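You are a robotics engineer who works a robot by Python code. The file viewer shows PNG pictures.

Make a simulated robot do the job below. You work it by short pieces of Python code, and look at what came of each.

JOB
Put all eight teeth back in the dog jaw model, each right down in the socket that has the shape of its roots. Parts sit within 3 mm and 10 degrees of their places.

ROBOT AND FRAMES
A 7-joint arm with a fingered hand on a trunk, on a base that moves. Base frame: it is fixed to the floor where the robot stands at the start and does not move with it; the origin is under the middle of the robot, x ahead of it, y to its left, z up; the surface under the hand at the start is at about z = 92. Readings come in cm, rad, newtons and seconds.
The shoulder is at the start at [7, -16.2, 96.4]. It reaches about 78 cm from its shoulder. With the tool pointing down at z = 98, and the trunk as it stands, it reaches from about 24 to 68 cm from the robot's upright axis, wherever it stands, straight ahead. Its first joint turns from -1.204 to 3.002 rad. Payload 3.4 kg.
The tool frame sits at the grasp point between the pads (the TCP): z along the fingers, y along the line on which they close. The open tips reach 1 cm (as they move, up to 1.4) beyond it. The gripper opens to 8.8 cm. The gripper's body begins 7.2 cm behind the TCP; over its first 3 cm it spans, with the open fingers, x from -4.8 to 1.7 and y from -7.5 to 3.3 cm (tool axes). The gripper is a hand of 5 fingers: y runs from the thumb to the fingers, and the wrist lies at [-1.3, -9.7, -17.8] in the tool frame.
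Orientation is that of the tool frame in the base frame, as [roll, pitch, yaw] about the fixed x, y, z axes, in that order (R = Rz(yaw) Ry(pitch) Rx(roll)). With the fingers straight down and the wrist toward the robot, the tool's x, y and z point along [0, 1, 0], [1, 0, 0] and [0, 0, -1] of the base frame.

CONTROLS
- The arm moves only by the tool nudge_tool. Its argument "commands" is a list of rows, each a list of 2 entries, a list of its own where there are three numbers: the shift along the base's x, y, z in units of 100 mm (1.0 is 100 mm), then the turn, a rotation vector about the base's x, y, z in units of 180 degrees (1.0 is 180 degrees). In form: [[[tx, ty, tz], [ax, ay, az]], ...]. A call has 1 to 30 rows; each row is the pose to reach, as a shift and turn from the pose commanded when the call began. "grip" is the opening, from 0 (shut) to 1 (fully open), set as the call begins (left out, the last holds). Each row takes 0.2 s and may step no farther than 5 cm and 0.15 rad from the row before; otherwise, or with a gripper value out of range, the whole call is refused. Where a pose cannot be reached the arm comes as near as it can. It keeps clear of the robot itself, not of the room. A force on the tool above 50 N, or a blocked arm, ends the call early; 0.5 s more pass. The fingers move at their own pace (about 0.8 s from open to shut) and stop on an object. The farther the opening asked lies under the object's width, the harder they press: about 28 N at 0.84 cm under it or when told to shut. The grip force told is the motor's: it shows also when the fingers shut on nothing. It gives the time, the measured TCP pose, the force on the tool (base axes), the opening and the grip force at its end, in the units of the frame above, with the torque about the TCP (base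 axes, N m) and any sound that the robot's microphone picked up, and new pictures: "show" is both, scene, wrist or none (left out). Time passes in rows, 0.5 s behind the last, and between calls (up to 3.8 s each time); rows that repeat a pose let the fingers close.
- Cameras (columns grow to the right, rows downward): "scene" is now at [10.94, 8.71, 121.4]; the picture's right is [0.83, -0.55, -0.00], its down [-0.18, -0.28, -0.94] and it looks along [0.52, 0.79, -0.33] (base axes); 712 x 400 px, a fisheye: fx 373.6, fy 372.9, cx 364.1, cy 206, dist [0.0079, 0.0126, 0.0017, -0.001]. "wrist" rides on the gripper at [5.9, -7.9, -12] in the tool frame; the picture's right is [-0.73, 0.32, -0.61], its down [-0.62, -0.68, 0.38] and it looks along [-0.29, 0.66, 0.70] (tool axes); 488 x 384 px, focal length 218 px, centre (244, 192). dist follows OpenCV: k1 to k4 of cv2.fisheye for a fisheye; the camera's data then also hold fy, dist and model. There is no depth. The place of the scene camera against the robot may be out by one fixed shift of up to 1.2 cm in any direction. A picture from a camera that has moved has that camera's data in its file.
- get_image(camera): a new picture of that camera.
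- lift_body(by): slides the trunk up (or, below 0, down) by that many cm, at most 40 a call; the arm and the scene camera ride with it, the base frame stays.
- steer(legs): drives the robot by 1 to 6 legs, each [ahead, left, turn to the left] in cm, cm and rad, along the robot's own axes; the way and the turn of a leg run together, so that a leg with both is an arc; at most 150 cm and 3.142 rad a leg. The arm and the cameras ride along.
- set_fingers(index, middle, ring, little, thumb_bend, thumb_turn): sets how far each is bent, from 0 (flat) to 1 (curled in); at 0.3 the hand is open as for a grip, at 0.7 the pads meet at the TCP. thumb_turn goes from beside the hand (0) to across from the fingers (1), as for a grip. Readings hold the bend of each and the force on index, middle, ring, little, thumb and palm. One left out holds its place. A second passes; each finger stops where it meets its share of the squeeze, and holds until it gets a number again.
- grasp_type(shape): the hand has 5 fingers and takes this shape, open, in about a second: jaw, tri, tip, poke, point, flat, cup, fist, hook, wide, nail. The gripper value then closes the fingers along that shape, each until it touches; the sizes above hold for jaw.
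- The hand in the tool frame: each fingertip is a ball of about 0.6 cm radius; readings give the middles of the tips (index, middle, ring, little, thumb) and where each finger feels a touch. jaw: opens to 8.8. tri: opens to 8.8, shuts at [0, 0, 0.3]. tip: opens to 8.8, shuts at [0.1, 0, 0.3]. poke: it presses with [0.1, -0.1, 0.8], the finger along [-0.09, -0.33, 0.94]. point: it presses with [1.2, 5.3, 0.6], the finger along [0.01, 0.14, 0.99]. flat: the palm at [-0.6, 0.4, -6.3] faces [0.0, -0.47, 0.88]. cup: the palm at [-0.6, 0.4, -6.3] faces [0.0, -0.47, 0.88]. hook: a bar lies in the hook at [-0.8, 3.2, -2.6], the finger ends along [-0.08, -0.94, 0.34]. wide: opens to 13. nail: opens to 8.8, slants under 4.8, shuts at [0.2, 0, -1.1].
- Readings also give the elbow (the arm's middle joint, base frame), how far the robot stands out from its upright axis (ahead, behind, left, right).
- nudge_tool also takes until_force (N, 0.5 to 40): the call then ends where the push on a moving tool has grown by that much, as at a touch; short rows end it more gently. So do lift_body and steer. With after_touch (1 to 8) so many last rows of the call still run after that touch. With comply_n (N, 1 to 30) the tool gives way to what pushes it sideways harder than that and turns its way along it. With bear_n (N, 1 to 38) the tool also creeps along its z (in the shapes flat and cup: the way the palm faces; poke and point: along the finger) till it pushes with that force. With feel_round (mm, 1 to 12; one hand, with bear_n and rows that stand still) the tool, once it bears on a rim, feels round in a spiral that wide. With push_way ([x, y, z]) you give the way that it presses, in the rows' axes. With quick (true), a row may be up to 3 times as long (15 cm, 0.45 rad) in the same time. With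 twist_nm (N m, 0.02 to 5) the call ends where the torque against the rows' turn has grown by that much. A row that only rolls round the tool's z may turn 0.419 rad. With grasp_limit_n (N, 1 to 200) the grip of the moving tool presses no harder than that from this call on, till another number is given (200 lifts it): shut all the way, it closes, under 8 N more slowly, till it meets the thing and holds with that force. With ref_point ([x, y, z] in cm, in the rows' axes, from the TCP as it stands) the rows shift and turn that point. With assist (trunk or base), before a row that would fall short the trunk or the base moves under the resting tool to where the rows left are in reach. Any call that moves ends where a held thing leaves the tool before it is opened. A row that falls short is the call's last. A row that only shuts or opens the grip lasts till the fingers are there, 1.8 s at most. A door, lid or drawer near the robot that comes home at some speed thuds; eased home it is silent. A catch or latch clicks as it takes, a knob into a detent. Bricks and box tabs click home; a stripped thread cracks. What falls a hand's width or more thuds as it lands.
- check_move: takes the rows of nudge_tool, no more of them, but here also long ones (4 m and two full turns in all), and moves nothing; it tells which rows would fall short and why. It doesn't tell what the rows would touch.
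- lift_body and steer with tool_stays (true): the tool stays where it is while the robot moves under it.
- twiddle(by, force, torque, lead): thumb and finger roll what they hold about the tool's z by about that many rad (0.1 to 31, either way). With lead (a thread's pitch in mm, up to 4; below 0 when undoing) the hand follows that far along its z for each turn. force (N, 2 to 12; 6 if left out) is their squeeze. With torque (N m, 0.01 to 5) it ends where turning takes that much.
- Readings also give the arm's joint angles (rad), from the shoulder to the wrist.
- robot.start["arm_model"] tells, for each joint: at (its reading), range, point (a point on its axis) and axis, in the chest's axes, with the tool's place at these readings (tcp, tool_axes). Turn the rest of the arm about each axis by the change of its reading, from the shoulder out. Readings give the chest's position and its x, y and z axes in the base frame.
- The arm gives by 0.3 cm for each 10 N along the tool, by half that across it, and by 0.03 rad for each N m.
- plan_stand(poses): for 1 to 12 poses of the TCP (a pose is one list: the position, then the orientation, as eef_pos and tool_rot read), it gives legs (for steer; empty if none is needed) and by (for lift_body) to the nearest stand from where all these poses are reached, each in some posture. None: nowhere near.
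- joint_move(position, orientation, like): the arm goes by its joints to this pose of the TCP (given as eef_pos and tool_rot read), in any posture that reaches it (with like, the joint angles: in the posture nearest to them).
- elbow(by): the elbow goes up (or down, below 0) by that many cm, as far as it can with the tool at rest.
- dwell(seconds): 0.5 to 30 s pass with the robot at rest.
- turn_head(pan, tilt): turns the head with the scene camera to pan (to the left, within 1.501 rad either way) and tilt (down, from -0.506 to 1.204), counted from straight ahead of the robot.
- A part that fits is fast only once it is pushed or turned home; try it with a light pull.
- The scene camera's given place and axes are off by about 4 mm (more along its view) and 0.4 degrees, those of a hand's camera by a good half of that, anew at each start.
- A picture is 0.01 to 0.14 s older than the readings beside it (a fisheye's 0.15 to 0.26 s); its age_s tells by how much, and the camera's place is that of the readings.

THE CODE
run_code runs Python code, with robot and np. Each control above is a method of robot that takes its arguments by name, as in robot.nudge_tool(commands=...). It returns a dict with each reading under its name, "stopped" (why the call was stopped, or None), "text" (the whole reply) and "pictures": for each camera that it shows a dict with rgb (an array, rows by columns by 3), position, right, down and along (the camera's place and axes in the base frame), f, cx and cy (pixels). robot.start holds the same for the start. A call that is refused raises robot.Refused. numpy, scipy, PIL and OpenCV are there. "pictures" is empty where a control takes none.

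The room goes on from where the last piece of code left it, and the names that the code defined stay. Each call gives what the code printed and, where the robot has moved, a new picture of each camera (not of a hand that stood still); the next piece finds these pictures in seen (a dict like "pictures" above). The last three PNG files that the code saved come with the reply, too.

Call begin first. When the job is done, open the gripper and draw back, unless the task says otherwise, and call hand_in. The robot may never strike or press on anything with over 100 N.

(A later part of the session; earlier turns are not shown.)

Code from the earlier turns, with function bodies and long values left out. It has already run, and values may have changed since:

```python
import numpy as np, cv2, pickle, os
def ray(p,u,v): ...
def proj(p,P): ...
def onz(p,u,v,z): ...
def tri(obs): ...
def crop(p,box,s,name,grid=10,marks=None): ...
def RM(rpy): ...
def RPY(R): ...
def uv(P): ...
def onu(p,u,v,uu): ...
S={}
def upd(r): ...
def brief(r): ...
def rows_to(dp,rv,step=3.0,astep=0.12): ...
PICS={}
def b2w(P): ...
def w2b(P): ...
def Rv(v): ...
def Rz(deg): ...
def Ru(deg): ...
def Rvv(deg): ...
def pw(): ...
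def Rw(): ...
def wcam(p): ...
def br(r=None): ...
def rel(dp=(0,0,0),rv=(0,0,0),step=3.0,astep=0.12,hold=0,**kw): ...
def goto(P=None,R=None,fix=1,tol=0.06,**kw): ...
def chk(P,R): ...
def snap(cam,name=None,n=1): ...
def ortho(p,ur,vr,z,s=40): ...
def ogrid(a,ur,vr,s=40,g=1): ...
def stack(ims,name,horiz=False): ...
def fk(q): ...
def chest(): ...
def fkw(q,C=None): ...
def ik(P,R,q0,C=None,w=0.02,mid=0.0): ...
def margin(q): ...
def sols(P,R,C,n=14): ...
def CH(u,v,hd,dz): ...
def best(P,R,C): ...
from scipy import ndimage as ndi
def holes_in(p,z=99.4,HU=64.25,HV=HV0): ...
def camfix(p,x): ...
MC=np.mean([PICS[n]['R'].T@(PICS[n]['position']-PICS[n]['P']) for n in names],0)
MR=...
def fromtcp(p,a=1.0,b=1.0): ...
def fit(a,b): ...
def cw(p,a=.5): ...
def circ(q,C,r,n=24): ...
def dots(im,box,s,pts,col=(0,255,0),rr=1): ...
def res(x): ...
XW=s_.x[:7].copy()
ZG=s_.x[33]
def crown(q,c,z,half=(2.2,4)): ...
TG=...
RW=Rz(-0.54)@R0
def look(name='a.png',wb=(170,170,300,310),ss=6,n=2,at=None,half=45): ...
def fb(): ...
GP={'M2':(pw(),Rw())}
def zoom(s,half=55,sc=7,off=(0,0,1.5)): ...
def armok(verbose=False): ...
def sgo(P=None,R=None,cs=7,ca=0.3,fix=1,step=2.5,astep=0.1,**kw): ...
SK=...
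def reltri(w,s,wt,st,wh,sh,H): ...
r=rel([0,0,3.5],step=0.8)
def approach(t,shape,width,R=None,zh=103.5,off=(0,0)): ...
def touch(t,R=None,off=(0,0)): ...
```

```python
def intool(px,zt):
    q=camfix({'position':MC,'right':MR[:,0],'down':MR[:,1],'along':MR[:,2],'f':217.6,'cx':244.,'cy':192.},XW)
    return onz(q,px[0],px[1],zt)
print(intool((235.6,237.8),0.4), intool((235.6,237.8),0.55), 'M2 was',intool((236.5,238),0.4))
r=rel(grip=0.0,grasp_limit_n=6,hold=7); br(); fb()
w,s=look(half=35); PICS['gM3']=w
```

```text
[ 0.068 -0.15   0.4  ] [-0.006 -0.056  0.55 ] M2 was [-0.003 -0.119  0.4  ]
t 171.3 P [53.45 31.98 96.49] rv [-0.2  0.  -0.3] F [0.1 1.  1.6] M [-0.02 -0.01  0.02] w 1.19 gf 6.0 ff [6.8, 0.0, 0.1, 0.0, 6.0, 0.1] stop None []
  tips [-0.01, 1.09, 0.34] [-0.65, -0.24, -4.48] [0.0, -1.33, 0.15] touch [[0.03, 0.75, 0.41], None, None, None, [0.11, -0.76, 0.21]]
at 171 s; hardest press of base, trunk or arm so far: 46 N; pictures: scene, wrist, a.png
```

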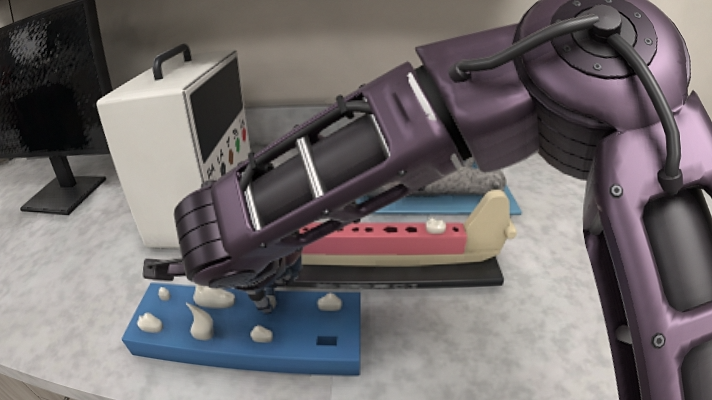

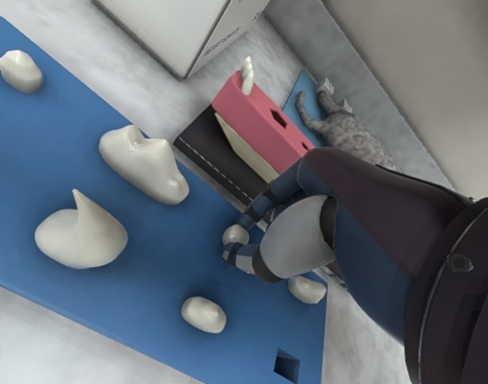

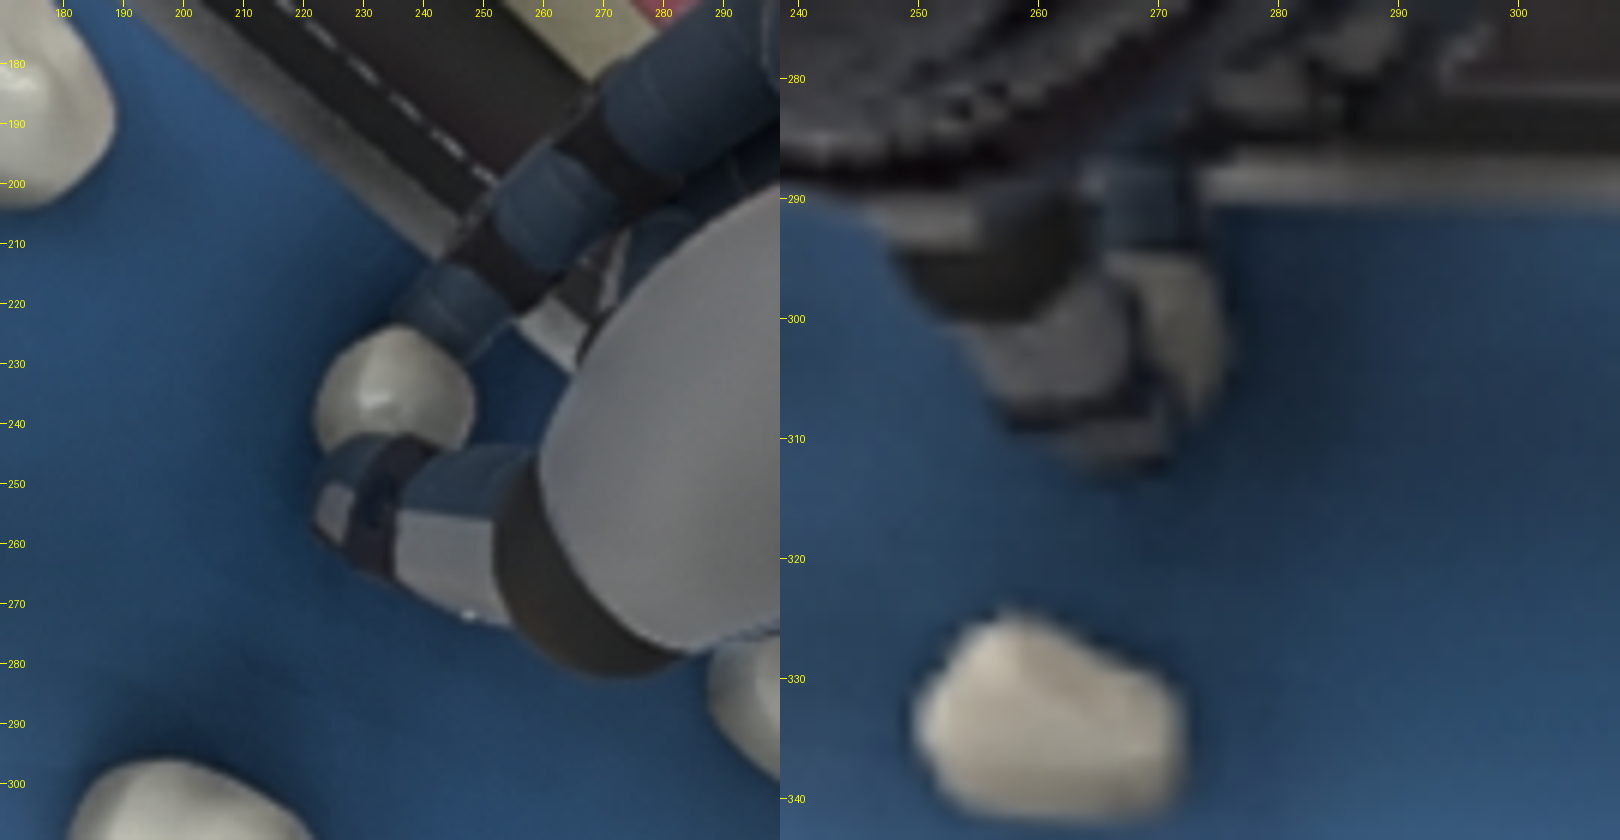

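```python
GP['M3']=(pw(),Rw())
def lift(h=3.2):
    r=rel([0,0,1.2],step=0.2,until_force=6); br(); fb()
    if not r['stopped']:
        r=rel([0,0,h-1.2],step=0.5,until_force=6); br(); fb()
lift()
w,s=look(half=35); PICS['hM3']=w
```

```text
t 172.9 P [53.5  32.1  97.87] rv [-0.2  0.  -0.3] F [-0.5 -0.3 -0.9] M [ 0.    0.   -0.03] w 1.18 gf 6.0 ff [5.8, 0.0, 0.0, 0.0, 5.6, 0.0] stop None []
  tips [-0.01, 1.09, 0.34] [-0.69, -0.16, -5.03] [0.0, -1.33, 0.15] touch [[0.02, 0.64, 0.3], None, None, None, [0.09, -0.75, 0.18]]
t 174.3 P [53.64 31.99 99.98] rv [-0.2 -0.1 -0.3] F [0.4 0.  1. ] M [-0.    0.04 -0.01] w 1.18 gf 5.5 ff [5.6, 0.0, 0.0, 0.0, 5.7, 0.0] stop None []
  tips [-0.01, 1.09, 0.34] [-0.69, -0.16, -5.03] [0.0, -1.33, 0.15] touch [[0.05, 0.72, 0.26], None, None, None, [0.13, -0.74, 0.14]]
at 174 s; hardest press of base, trunk or arm so far: 46 N; pictures: scene, wrist, a.png
```

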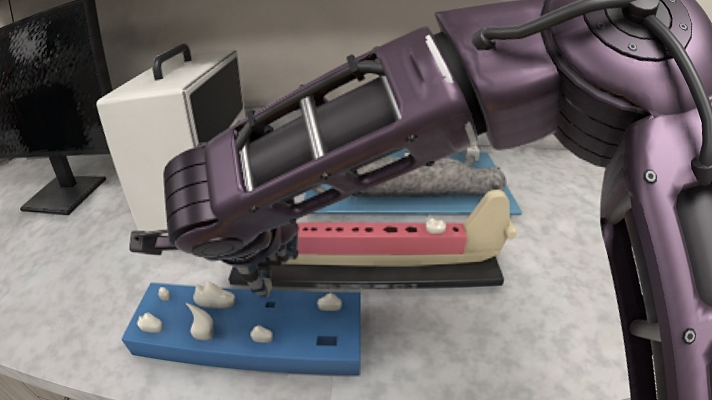

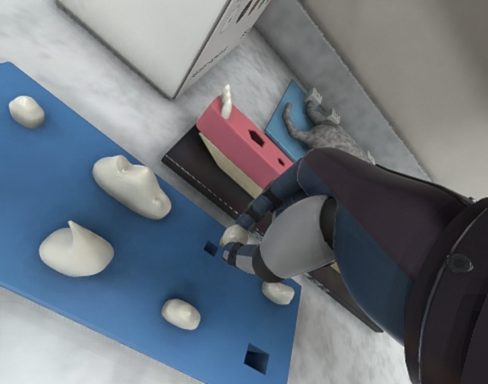

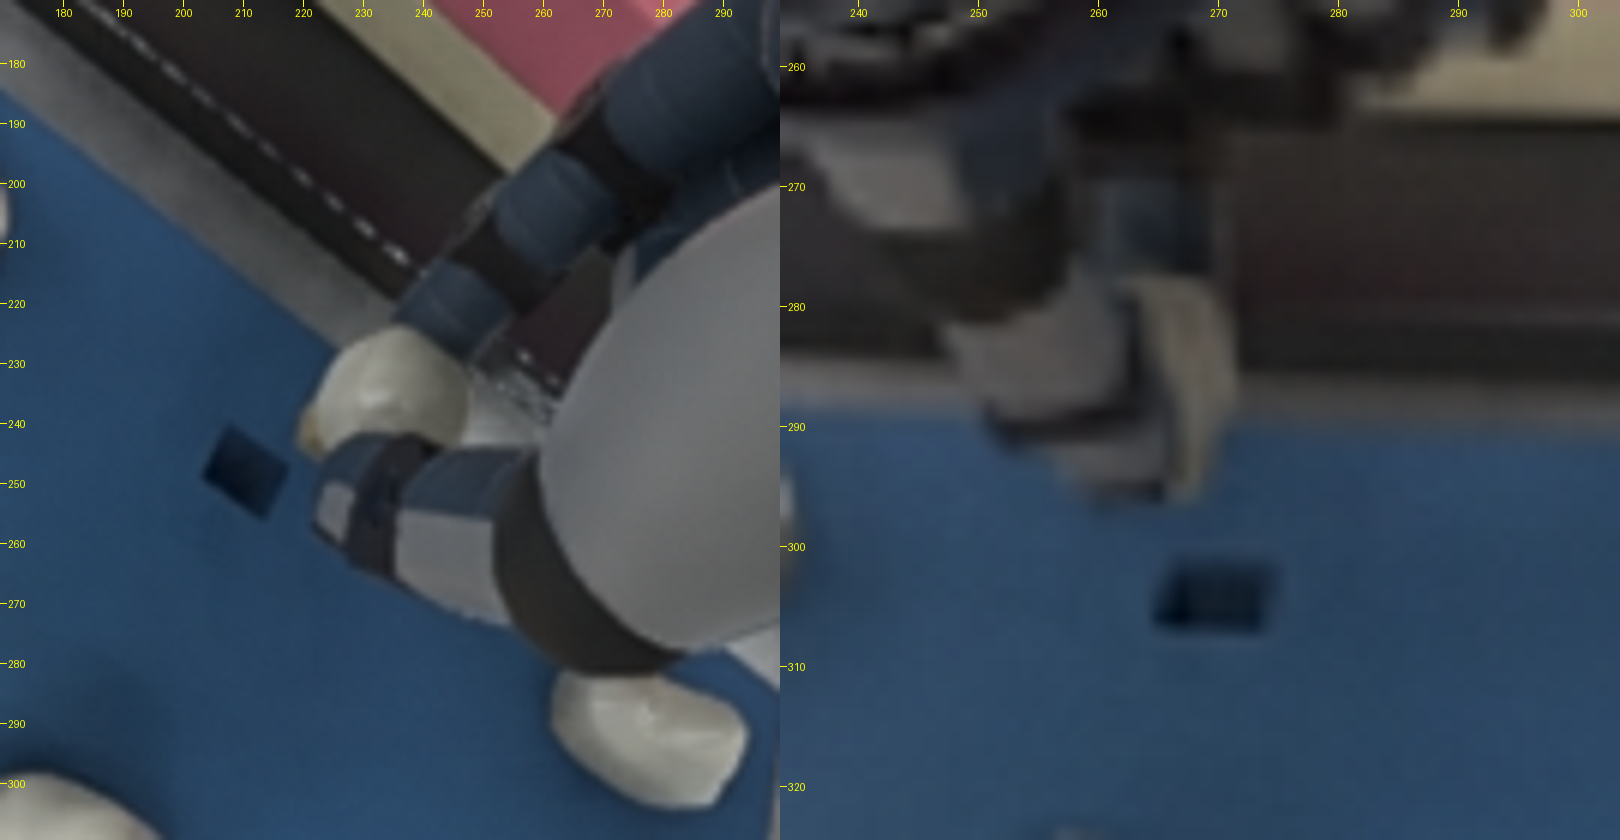

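```python
goto([53.6,31.5,105],RW,fix=0)
sgo([48,23,116],Ru(20)@RW,fix=0); fb()
r=robot.turn_head(pan=0.1,tilt=0.15)
sgo([41,24,129],Rz(10)@Ru(70)@RW,fix=0); br(); armok(True); s1=snap('scene','iM3a',3)
sgo([39,24,130],Rz(50)@Ru(85)@RW,fix=0); br(); armok(True); fb(); s2=snap('scene','iM3b',3)
stack([zoom(s1,45,8),zoom(s2,45,8)],'a.png',True)
```

```text
tips [-0.01, 1.09, 0.34] [-0.69, -0.16, -5.03] [0.11, -1.26, 0.14] touch [[0.08, 0.72, 0.32], None, None, None, [0.13, -0.77, 0.24]]
t 183.9 P [ 40.88  23.96 129.1 ] rv [69.6  6.3  8.2] F [-0.2 -0.6 -0.1] M [ 0.01 -0.03 -0.03] w 1.08 gf 6.5 ff [5.6, 0.0, 0.0, 0.0, 5.6, 0.0] stop None []
  q [ 2.443  0.934 -1.501  2.201  1.906 -0.651  1.929] m 0.31 elbow [ 29. -18. 125.] wrist [ 34.   6. 134.] chest z 109.2 ok True
t 187.9 P [ 39.01  24.06 129.96] rv [79.  37.4 39.7] F [-0.4 -0.2 -0.2] M [ 0.01 -0.   -0.01] w 1.19 gf 6.2 ff [5.8, 0.1, 0.0, 0.0, 5.7, 0.0] stop None []
  q [ 1.665  0.71  -0.876  1.941  2.539 -0.826  1.093] m 0.32 elbow [ 40. -14. 114.] wrist [ 46.   5. 130.] chest z 109.3 ok True
  tips [-0.01, 1.09, 0.34] [-0.69, -0.16, -5.03] [-0.06, -1.19, 0.18] touch [[-0.03, 0.77, 0.32], None, None, None, [0.0, -0.79, 0.19]]
at 188 s; hardest press of base, trunk or arm so far: 46 N; pictures: scene, wrist, a.png
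```

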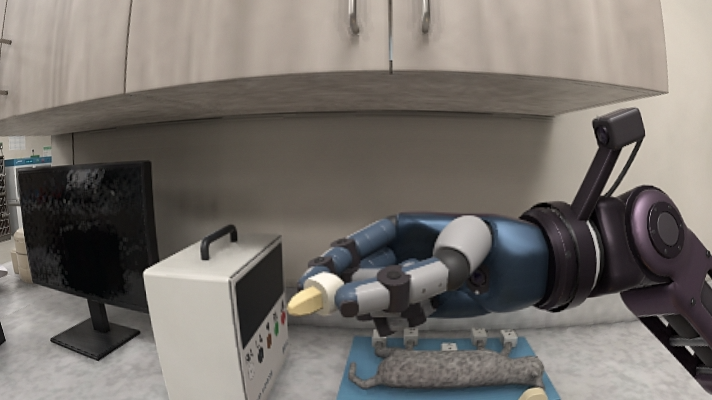

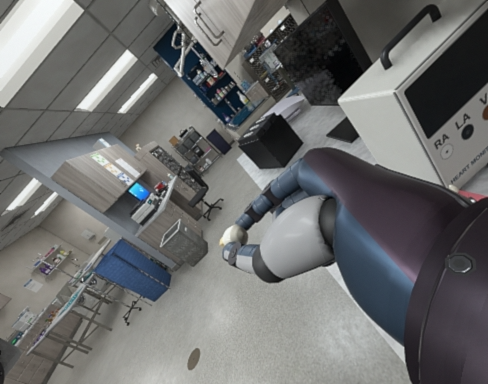

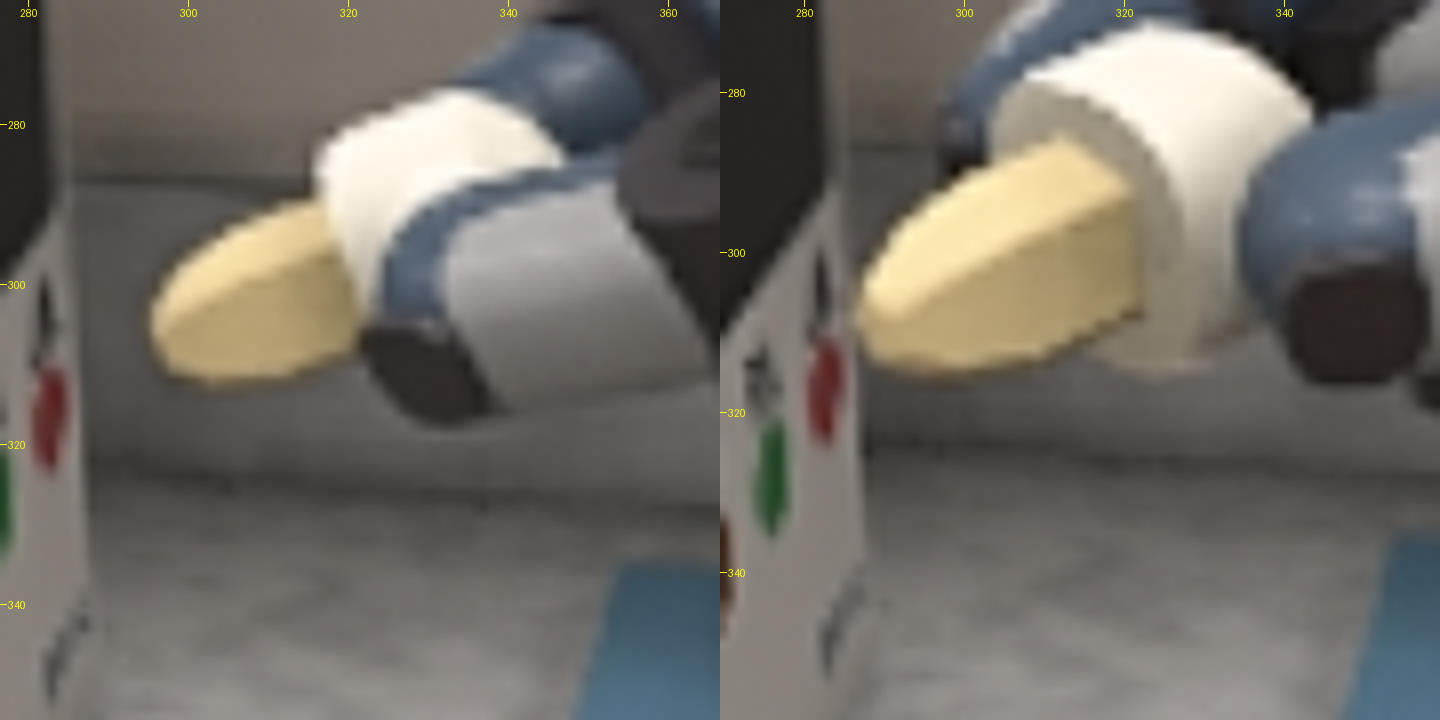

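```python
q=cw(PICS['hM3']); print(np.array([onz(q,u,v,95.4) for u,v in [(207.5,240),(217.7,247.7),(213.5,256),(203,248.5)]]))
r=robot.turn_head(pan=-0.4,tilt=0.15)
sgo([37,14,130],Rz(55)@Ru(88)@RW,fix=0,cs=4); br(); armok(True); s3=snap('scene','iM3c',3)
a=ogrid(ortho(cw(PICS['j2']),(63.3,65.5),(29,32),ZG,160),(63.3,65.5),(29,32),160,0.5); b=ogrid(ortho(cw(PICS['j1']),(63.2,65.4),(6,9),ZG,160),(63.2,65.4),(6,9),160,0.5)
stack([zoom(s3,45,8),stack([a,b],None)],'a.png',True)
```

```text
[[54.174 32.463 95.4  ]
 [54.14  31.306 95.4  ]
 [53.301 31.337 95.4  ]
 [53.319 32.475 95.4  ]]
t 192.0 P [ 37.14  14.21 129.86] rv [80.3 42.5 43. ] F [0.6 0.1 0.6] M [-0.01  0.    0.01] w 0.98 gf 6.4 ff [5.4, 0.1, 0.0, 0.0, 5.3, 0.0] stop None []
  q [ 1.449  0.773 -0.473  1.881  2.63  -1.15   1.173] m 0.23 elbow [ 39. -16. 107.] wrist [ 46.  -4. 129.] chest z 107.51 ok True
at 192 s; hardest press of base, trunk or arm so far: 46 N; pictures: scene, wrist, a.png
```

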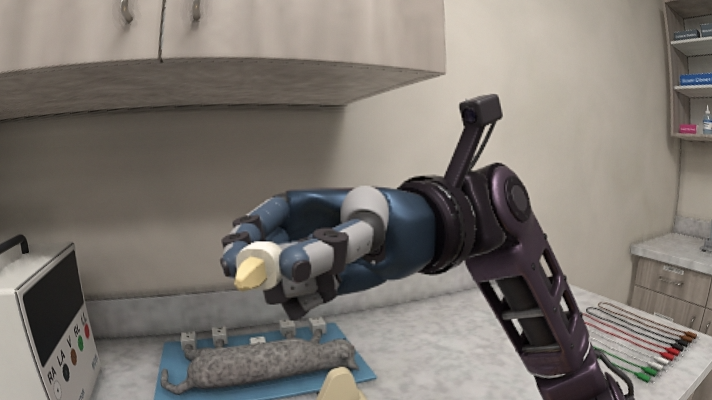

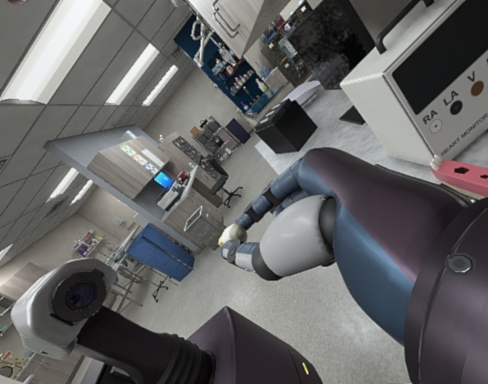

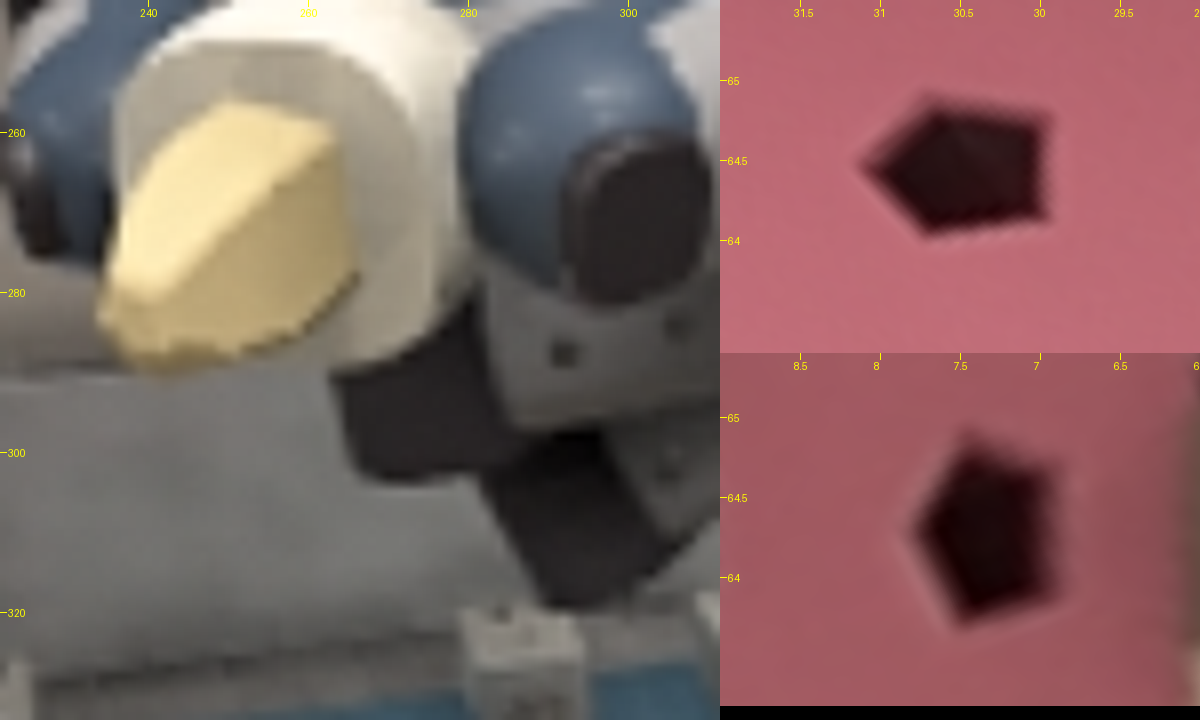

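```python
q=cw(PICS['hM2']); SL=np.array([onz(q,u,v,95.4) for u,v in [(199.5,236.5),(219,251),(213.3,264.3),(192,249.7)]]); print(SL,SL.mean(0))
sgo([39,23,130],Rz(45)@Ru(80)@RW,fix=0,cs=4); armok(True)
r=robot.turn_head(pan=0.05,tilt=0.75)
sgo([45,24,120],Rz(45)@Ru(35)@RW,fix=0); armok(True)
print(chk([48.35,24.6,106],Rz(90)@RW).split('\n')[0]); print(chk([48.35,24.6,96.5],Rz(90)@RW).split('\n')[0])
sgo([48.35,24.6,109],Rz(55)@RW,fix=0); armok(True)
sgo([48.35,24.6,103],Rz(90)@RW); br(); armok(True); fb()
w,s=look(half=45)
```

```text
[[49.153 25.664 95.4  ]
 [49.099 23.397 95.4  ]
 [47.778 23.369 95.4  ]
 [47.79  25.682 95.4  ]] [48.455 24.528 95.4  ]
  q [ 1.656  0.653 -0.693  1.909  2.304 -0.983  1.309] m 0.43 elbow [ 41. -12. 112.] wrist [ 45.   4. 132.] chest z 107.51 ok True
  q [ 2.012  0.634 -1.182  1.777  2.176 -1.241  0.796] m 0.17 elbow [ 39. -11. 120.] wrist [ 46.  10. 134.] chest z 107.55 ok True
every row is in reach
every row is in reach
  q [ 2.051  0.557 -1.421  2.012  1.754 -1.208  0.618] m 0.21 elbow [ 40.  -9. 121.] wrist [ 44.  16. 127.] chest z 107.56 ok True
t 206.2 P [ 48.37  24.47 103.08] rv [ 0.2  0.1 89.8] F [0.5 0.1 0.1] M [ 0.02 -0.01  0.03] w 1.18 gf 6.1 ff [5.2, 0.0, 0.1, 0.0, 5.3, 0.0] stop None []
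  q [ 1.763  0.56  -1.34   1.916  1.95  -1.185 -0.168] m 0.23 elbow [ 43.  -9. 114.] wrist [ 50.  15. 121.] chest z 107.61 ok True
  tips [0.05, 1.1, 0.36] [-0.69, -0.16, -5.03] [0.1, -1.2, 0.16] touch [[0.08, 0.69, 0.28], None, None, None, [0.02, -0.82, 0.3]]
at 206 s; hardest press of base, trunk or arm so far: 46 N; pictures: scene, wrist, a.png
```

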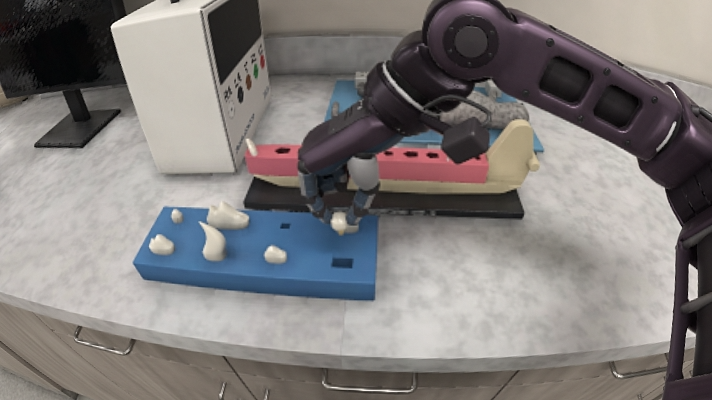

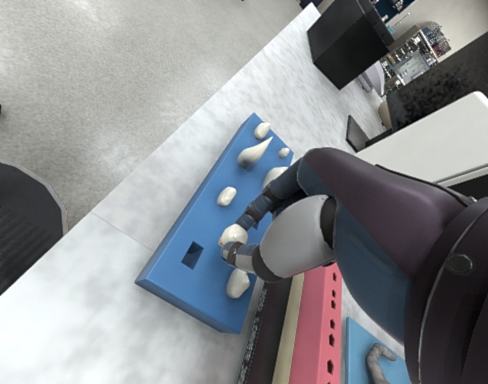

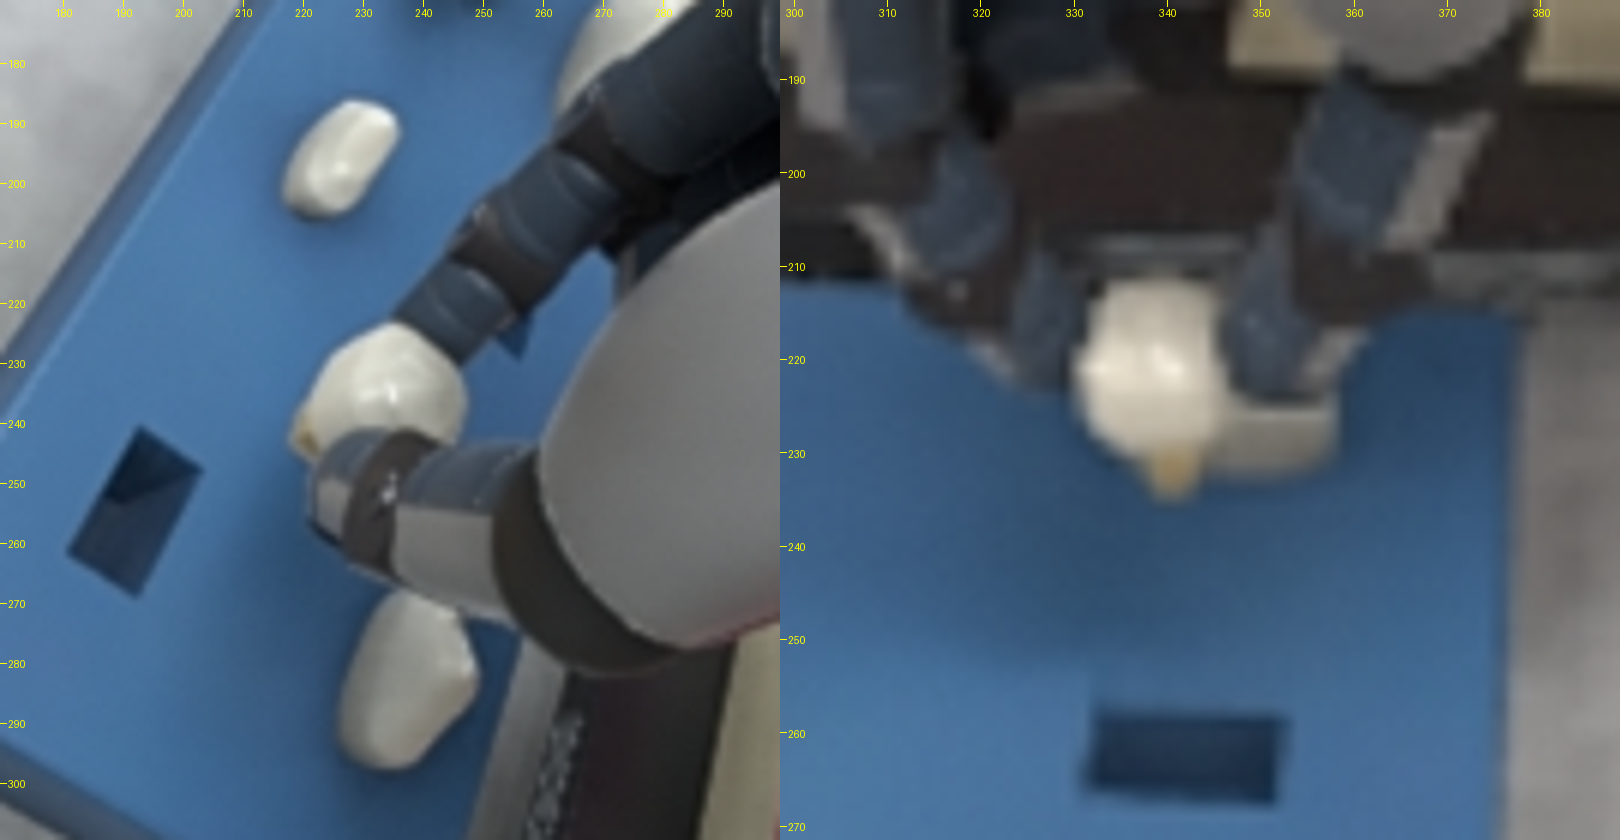

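```python
q=cw(w); SL=np.array([onz(q,u,v,95.4) for u,v in [(192.7,240.2),(203.3,247.7),(192,269.3),(180.3,261.3)]]); print(SL,SL.mean(0))
tt=intool((234.3,237),0.5); print(tt)
tgt=np.array([SL[:,0].mean(),SL[2:,1].mean()+0.62,0])-Rw()@tt; print(tgt)
goto([tgt[0],tgt[1],98.7],Rz(90)@RW,step=1.0,until_force=4); br(); armok(True)
w,s=look(half=30)
```

```text
[[47.693 25.851 95.4  ]
 [49.013 25.836 95.4  ]
 [48.996 23.5   95.4  ]
 [47.657 23.537 95.4  ]] [48.34  24.681 95.4  ]
[ 0.138 -0.099  0.5  ]
[48.479 24.237  0.5  ]
t 209.1 P [48.55 24.16 98.63] rv [-0.1  0.5 89.3] F [ 0.1 -0.1 -0.3] M [-0.04  0.03 -0.01] w 1.12 gf 6.0 ff [5.6, 0.0, 0.0, 0.0, 5.6, 0.0] stop None []
  q [ 1.707  0.59  -1.415  1.972  1.874 -1.107 -0.171] m 0.31 elbow [ 42. -10. 112.] wrist [ 50.  15. 117.] chest z 107.53 ok True
at 209 s; hardest press of base, trunk or arm so far: 46 N; pictures: scene, wrist, a.png
```

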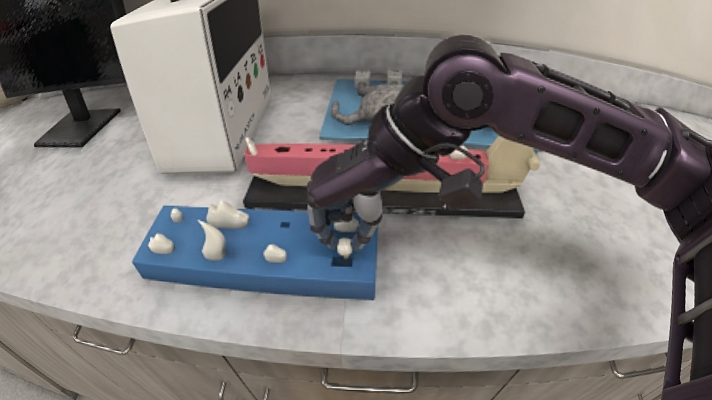

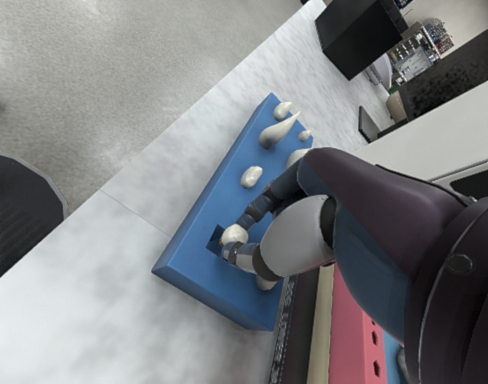

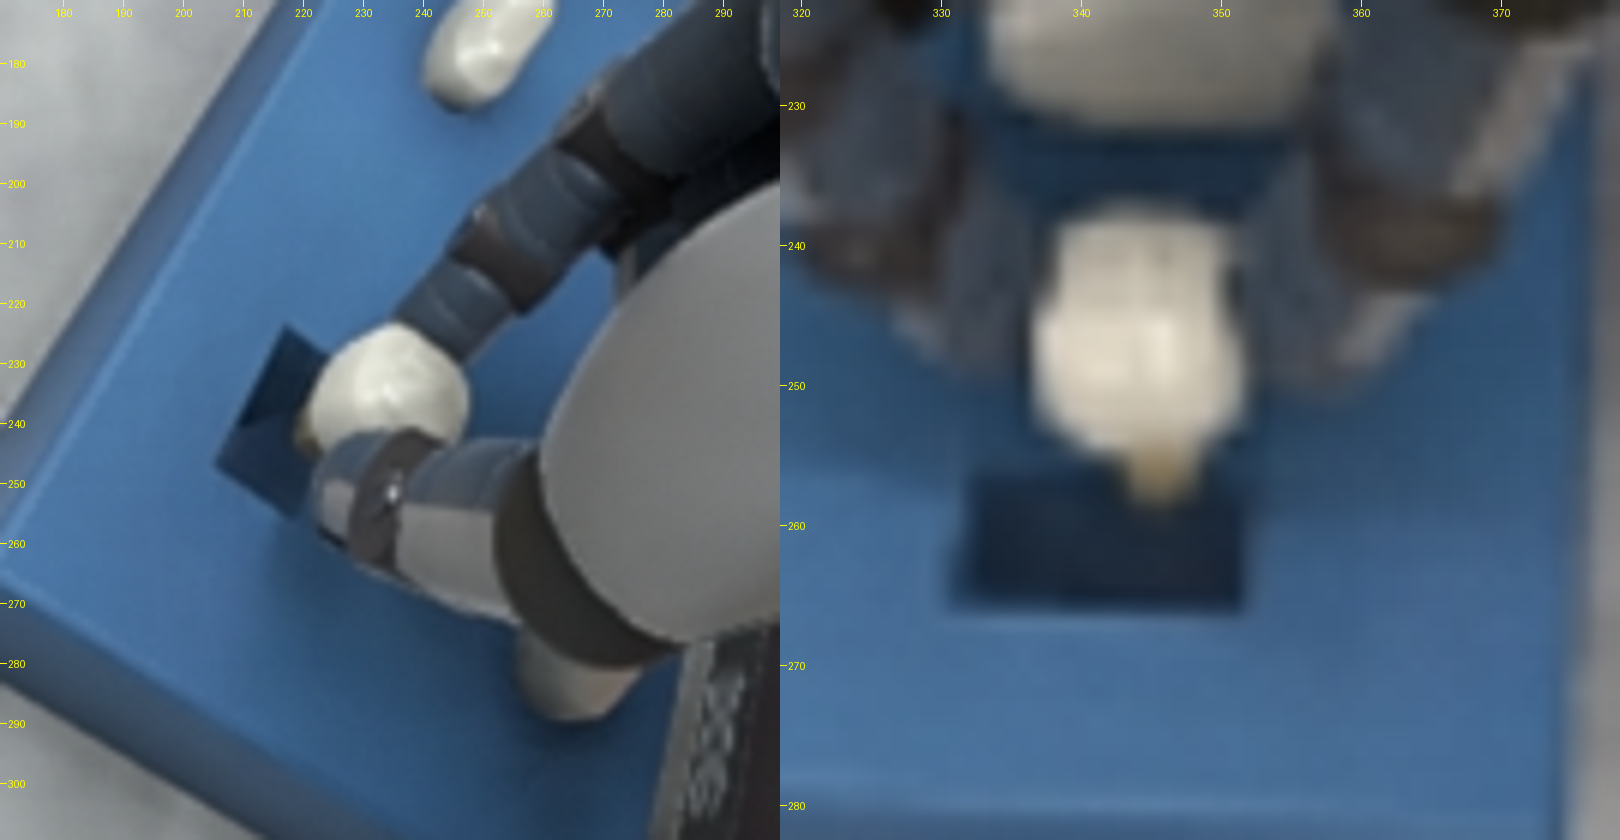

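```python
r=rel([-0.04,0,-1.5],step=0.2,until_force=3); br()
if not r['stopped']: r=rel([0,0,-0.9],step=0.07,until_force=3); br(); fb()
w,s=look('b.png',half=30)
r=rel([0,0,0.0],grip=2.8/8.75,hold=4); br()
r=rel([0,0,3.5],step=0.8); br()
w,s=look(half=30,at=[48.4,24.5,96],wb=(150,190,280,310))
```

```text
t 211.2 P [48.48 24.21 97.22] rv [-0.1  0.5 89.3] F [-0.2  0.1  0.1] M [ 0.01 -0.    0.  ] w 1.12 gf 6.0 ff [5.6, 0.0, 0.0, 0.0, 5.6, 0.0] stop None []
t 214.1 P [48.46 24.37 96.62] rv [-0.2  0.4 89.3] F [-0.1 -0.4  2.2] M [ 0.02  0.02 -0.01] w 1.04 gf 5.9 ff [5.7, 0.0, 0.0, 0.0, 5.6, 0.1] stop stopped in row 12: the force on the tool changed by as much as was asked; the commanded pose now lies on the row's line, as far along as the tool got []
  tips [0.12, 1.06, 0.46] [-0.69, -0.16, -5.03] [0.1, -1.2, 0.27] touch [[0.16, 0.81, 0.43], None, None, None, [0.1, -0.82, 0.28]]
t 216.3 P [48.46 24.37 96.59] rv [-0.2  0.4 89.3] F [0.7 1.1 2.1] M [ 0.01 -0.01 -0.01] w 2.76 gf 0.0 ff [1.0, 0.0, 0.0, 0.0, 0.0, 0.0] stop None []
t 217.7 P [ 48.33  24.31 100.11] rv [-0.1  0.5 89.3] F [-0.4 -0.  -0.4] M [ 0.01 -0.02  0.02] w 2.76 gf 0.1 ff [0.0, 0.0, 0.0, 0.0, 0.1, 0.1] stop None []
at 218 s; hardest press of base, trunk or arm so far: 46 N; pictures: scene, wrist, b.png, a.png
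```

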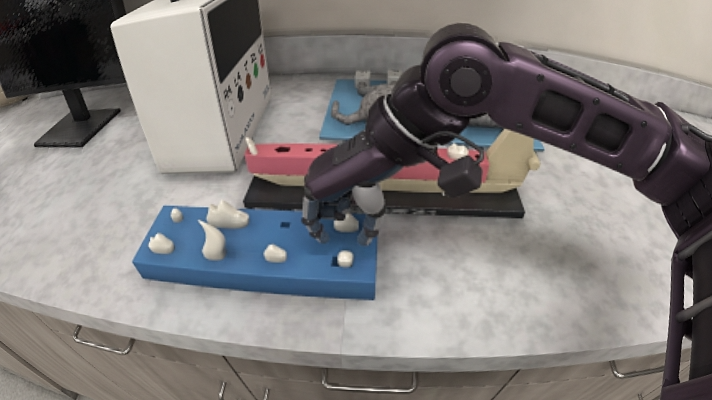

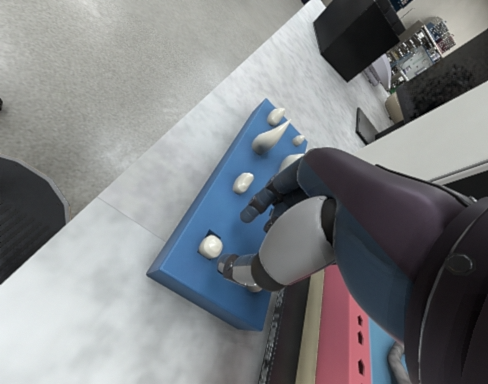

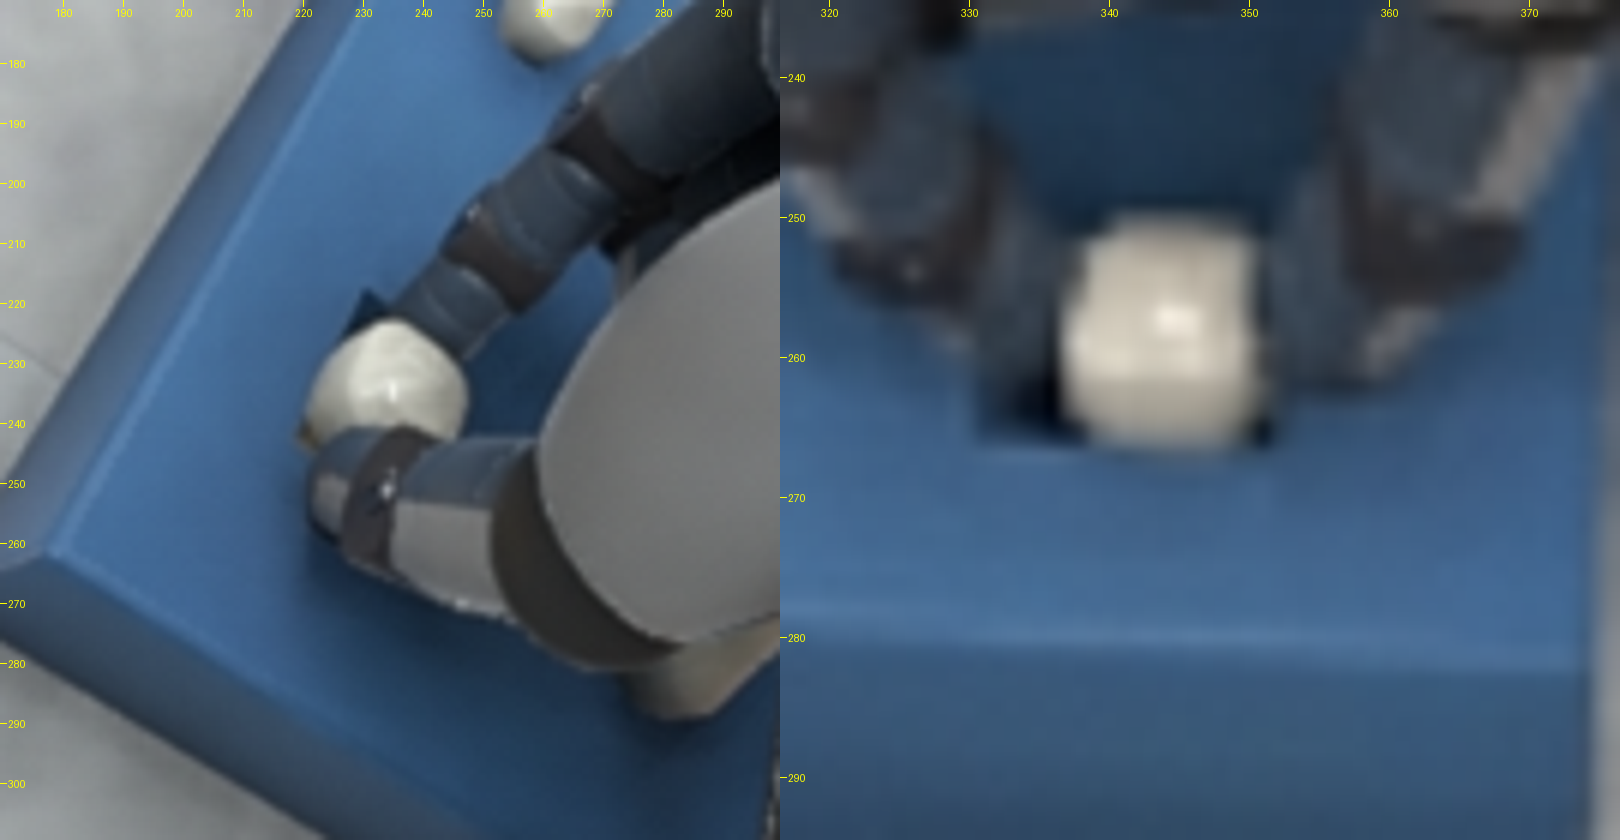

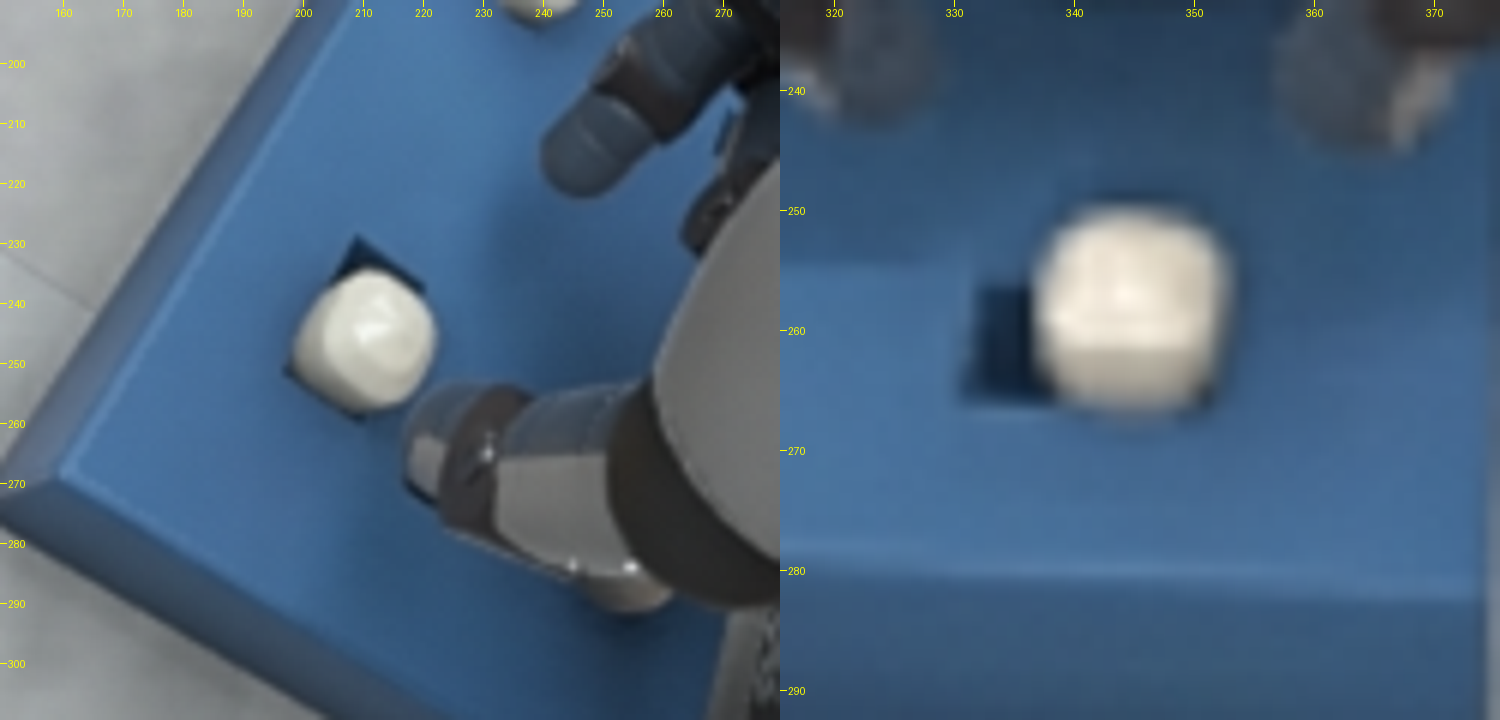

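```python
RT=Ru(-12)@RW
c3=onz(cw(w),210.3,246,95.95); print(c3)
sgo([48.4,24.2,104],Rz(45)@RW,fix=0); sgo([48.4,24.2,102],RT,fix=0); armok(True)
print(chk([64.24,7.37,100.3],RT).split('\n')[0])
TG['M3']=(48.42,24.2)
approach('M3','tip',2.9,RT,zh=101)
w,s=look(half=35)
print(crown(cw(w),TG['M3'],95.95))
```

```text
[48.356 24.344 95.95 ]
  q [ 2.52   0.117 -2.007  2.089  1.691 -1.244  1.749] m 0.17 elbow [ 35.   4. 132.] wrist [ 39.  27. 120.] chest z 107.65 ok True
every row is in reach
t 228.6 P [48.61 24.33 98.01] rv [-12.1  -0.3  -0.6] F [ 0.   0.2 -1.3] M [ 0.    0.02 -0.01] w 2.76 gf 0.0 ff [0.0, 0.1, 0.0, 0.0, 0.1, 0.0] stop None []
[47.47  49.52  23.    25.225]
at 229 s; hardest press of base, trunk or arm so far: 46 N; pictures: scene, wrist, a.png
```

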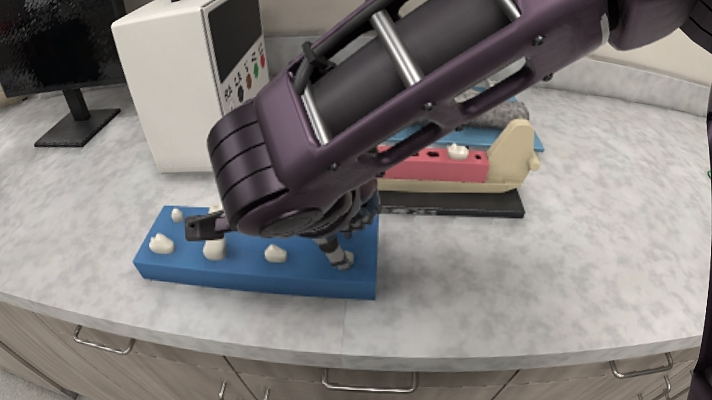

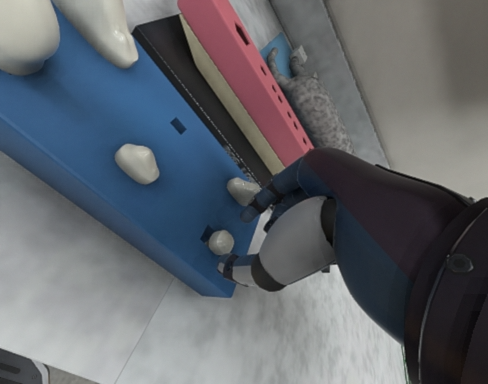

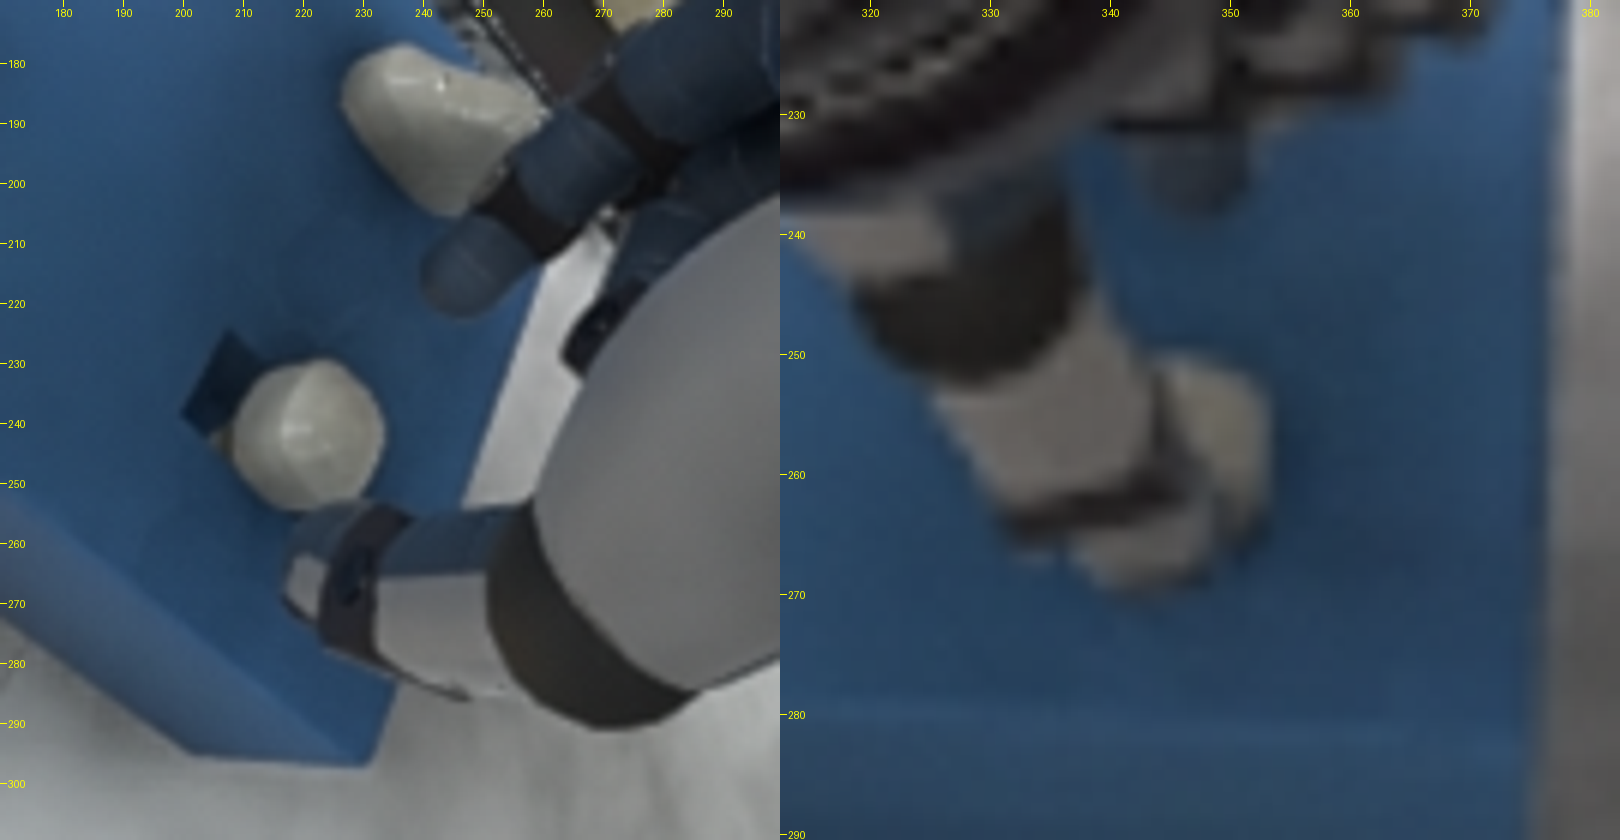

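```python
TG['M3']=(48.5,24.2)
touch('M3',RT)
def blob(w,seed=(236,238)):
    a=w['rgb'].astype(float); m=(a[...,0]>0.85*a[...,2])&(a[...,0]>55)&(a[...,1]>a[...,2]*0.95)
    m=ndi.binary_opening(m,iterations=2)
    lab,n=ndi.label(m); l=lab[seed[1],seed[0]]; y,x=np.nonzero(lab==l); return np.array([(x.min()+x.max())/2,(y.min()+y.max())/2]),(x.min(),x.max(),y.min(),y.max())
w,s=look(half=35); b_=blob(w); print(b_,intool(b_[0],0.45))
```

```text
t 230.2 P [48.52 24.16 96.94] rv [-12.1  -0.1  -0.5] F [-0.6 -0.3  0. ] M [0.02 0.01 0.02] w 2.76 gf 0.1 ff [0.1, 0.1, 0.0, 0.0, 0.1, 0.0] stop None []
t 231.9 P [48.44 24.26 96.68] rv [-12.   -0.1  -0.5] F [0.3 0.1 1.3] M [ 0.02  0.02 -0.02] w 2.75 gf 0.0 ff [0.0, 0.0, 0.1, 0.0, 1.1, 0.0] stop stopped in row 6: the force on the tool changed by as much as was asked; the commanded pose now lies on the row's line, as far along as the tool got []
  tips [0.01, 1.97, 0.38] [-0.7, -0.21, -4.03] [0.04, -2.07, 0.2] touch [None, None, None, None, [0.34, -2.33, 1.04]]
(array([234. , 238.5]), (np.int64(221), np.int64(247), np.int64(226), np.int64(251))) [ 0.138 -0.243  0.45 ]
at 232 s; hardest press of base, trunk or arm so far: 46 N; pictures: scene, wrist, a.png
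```

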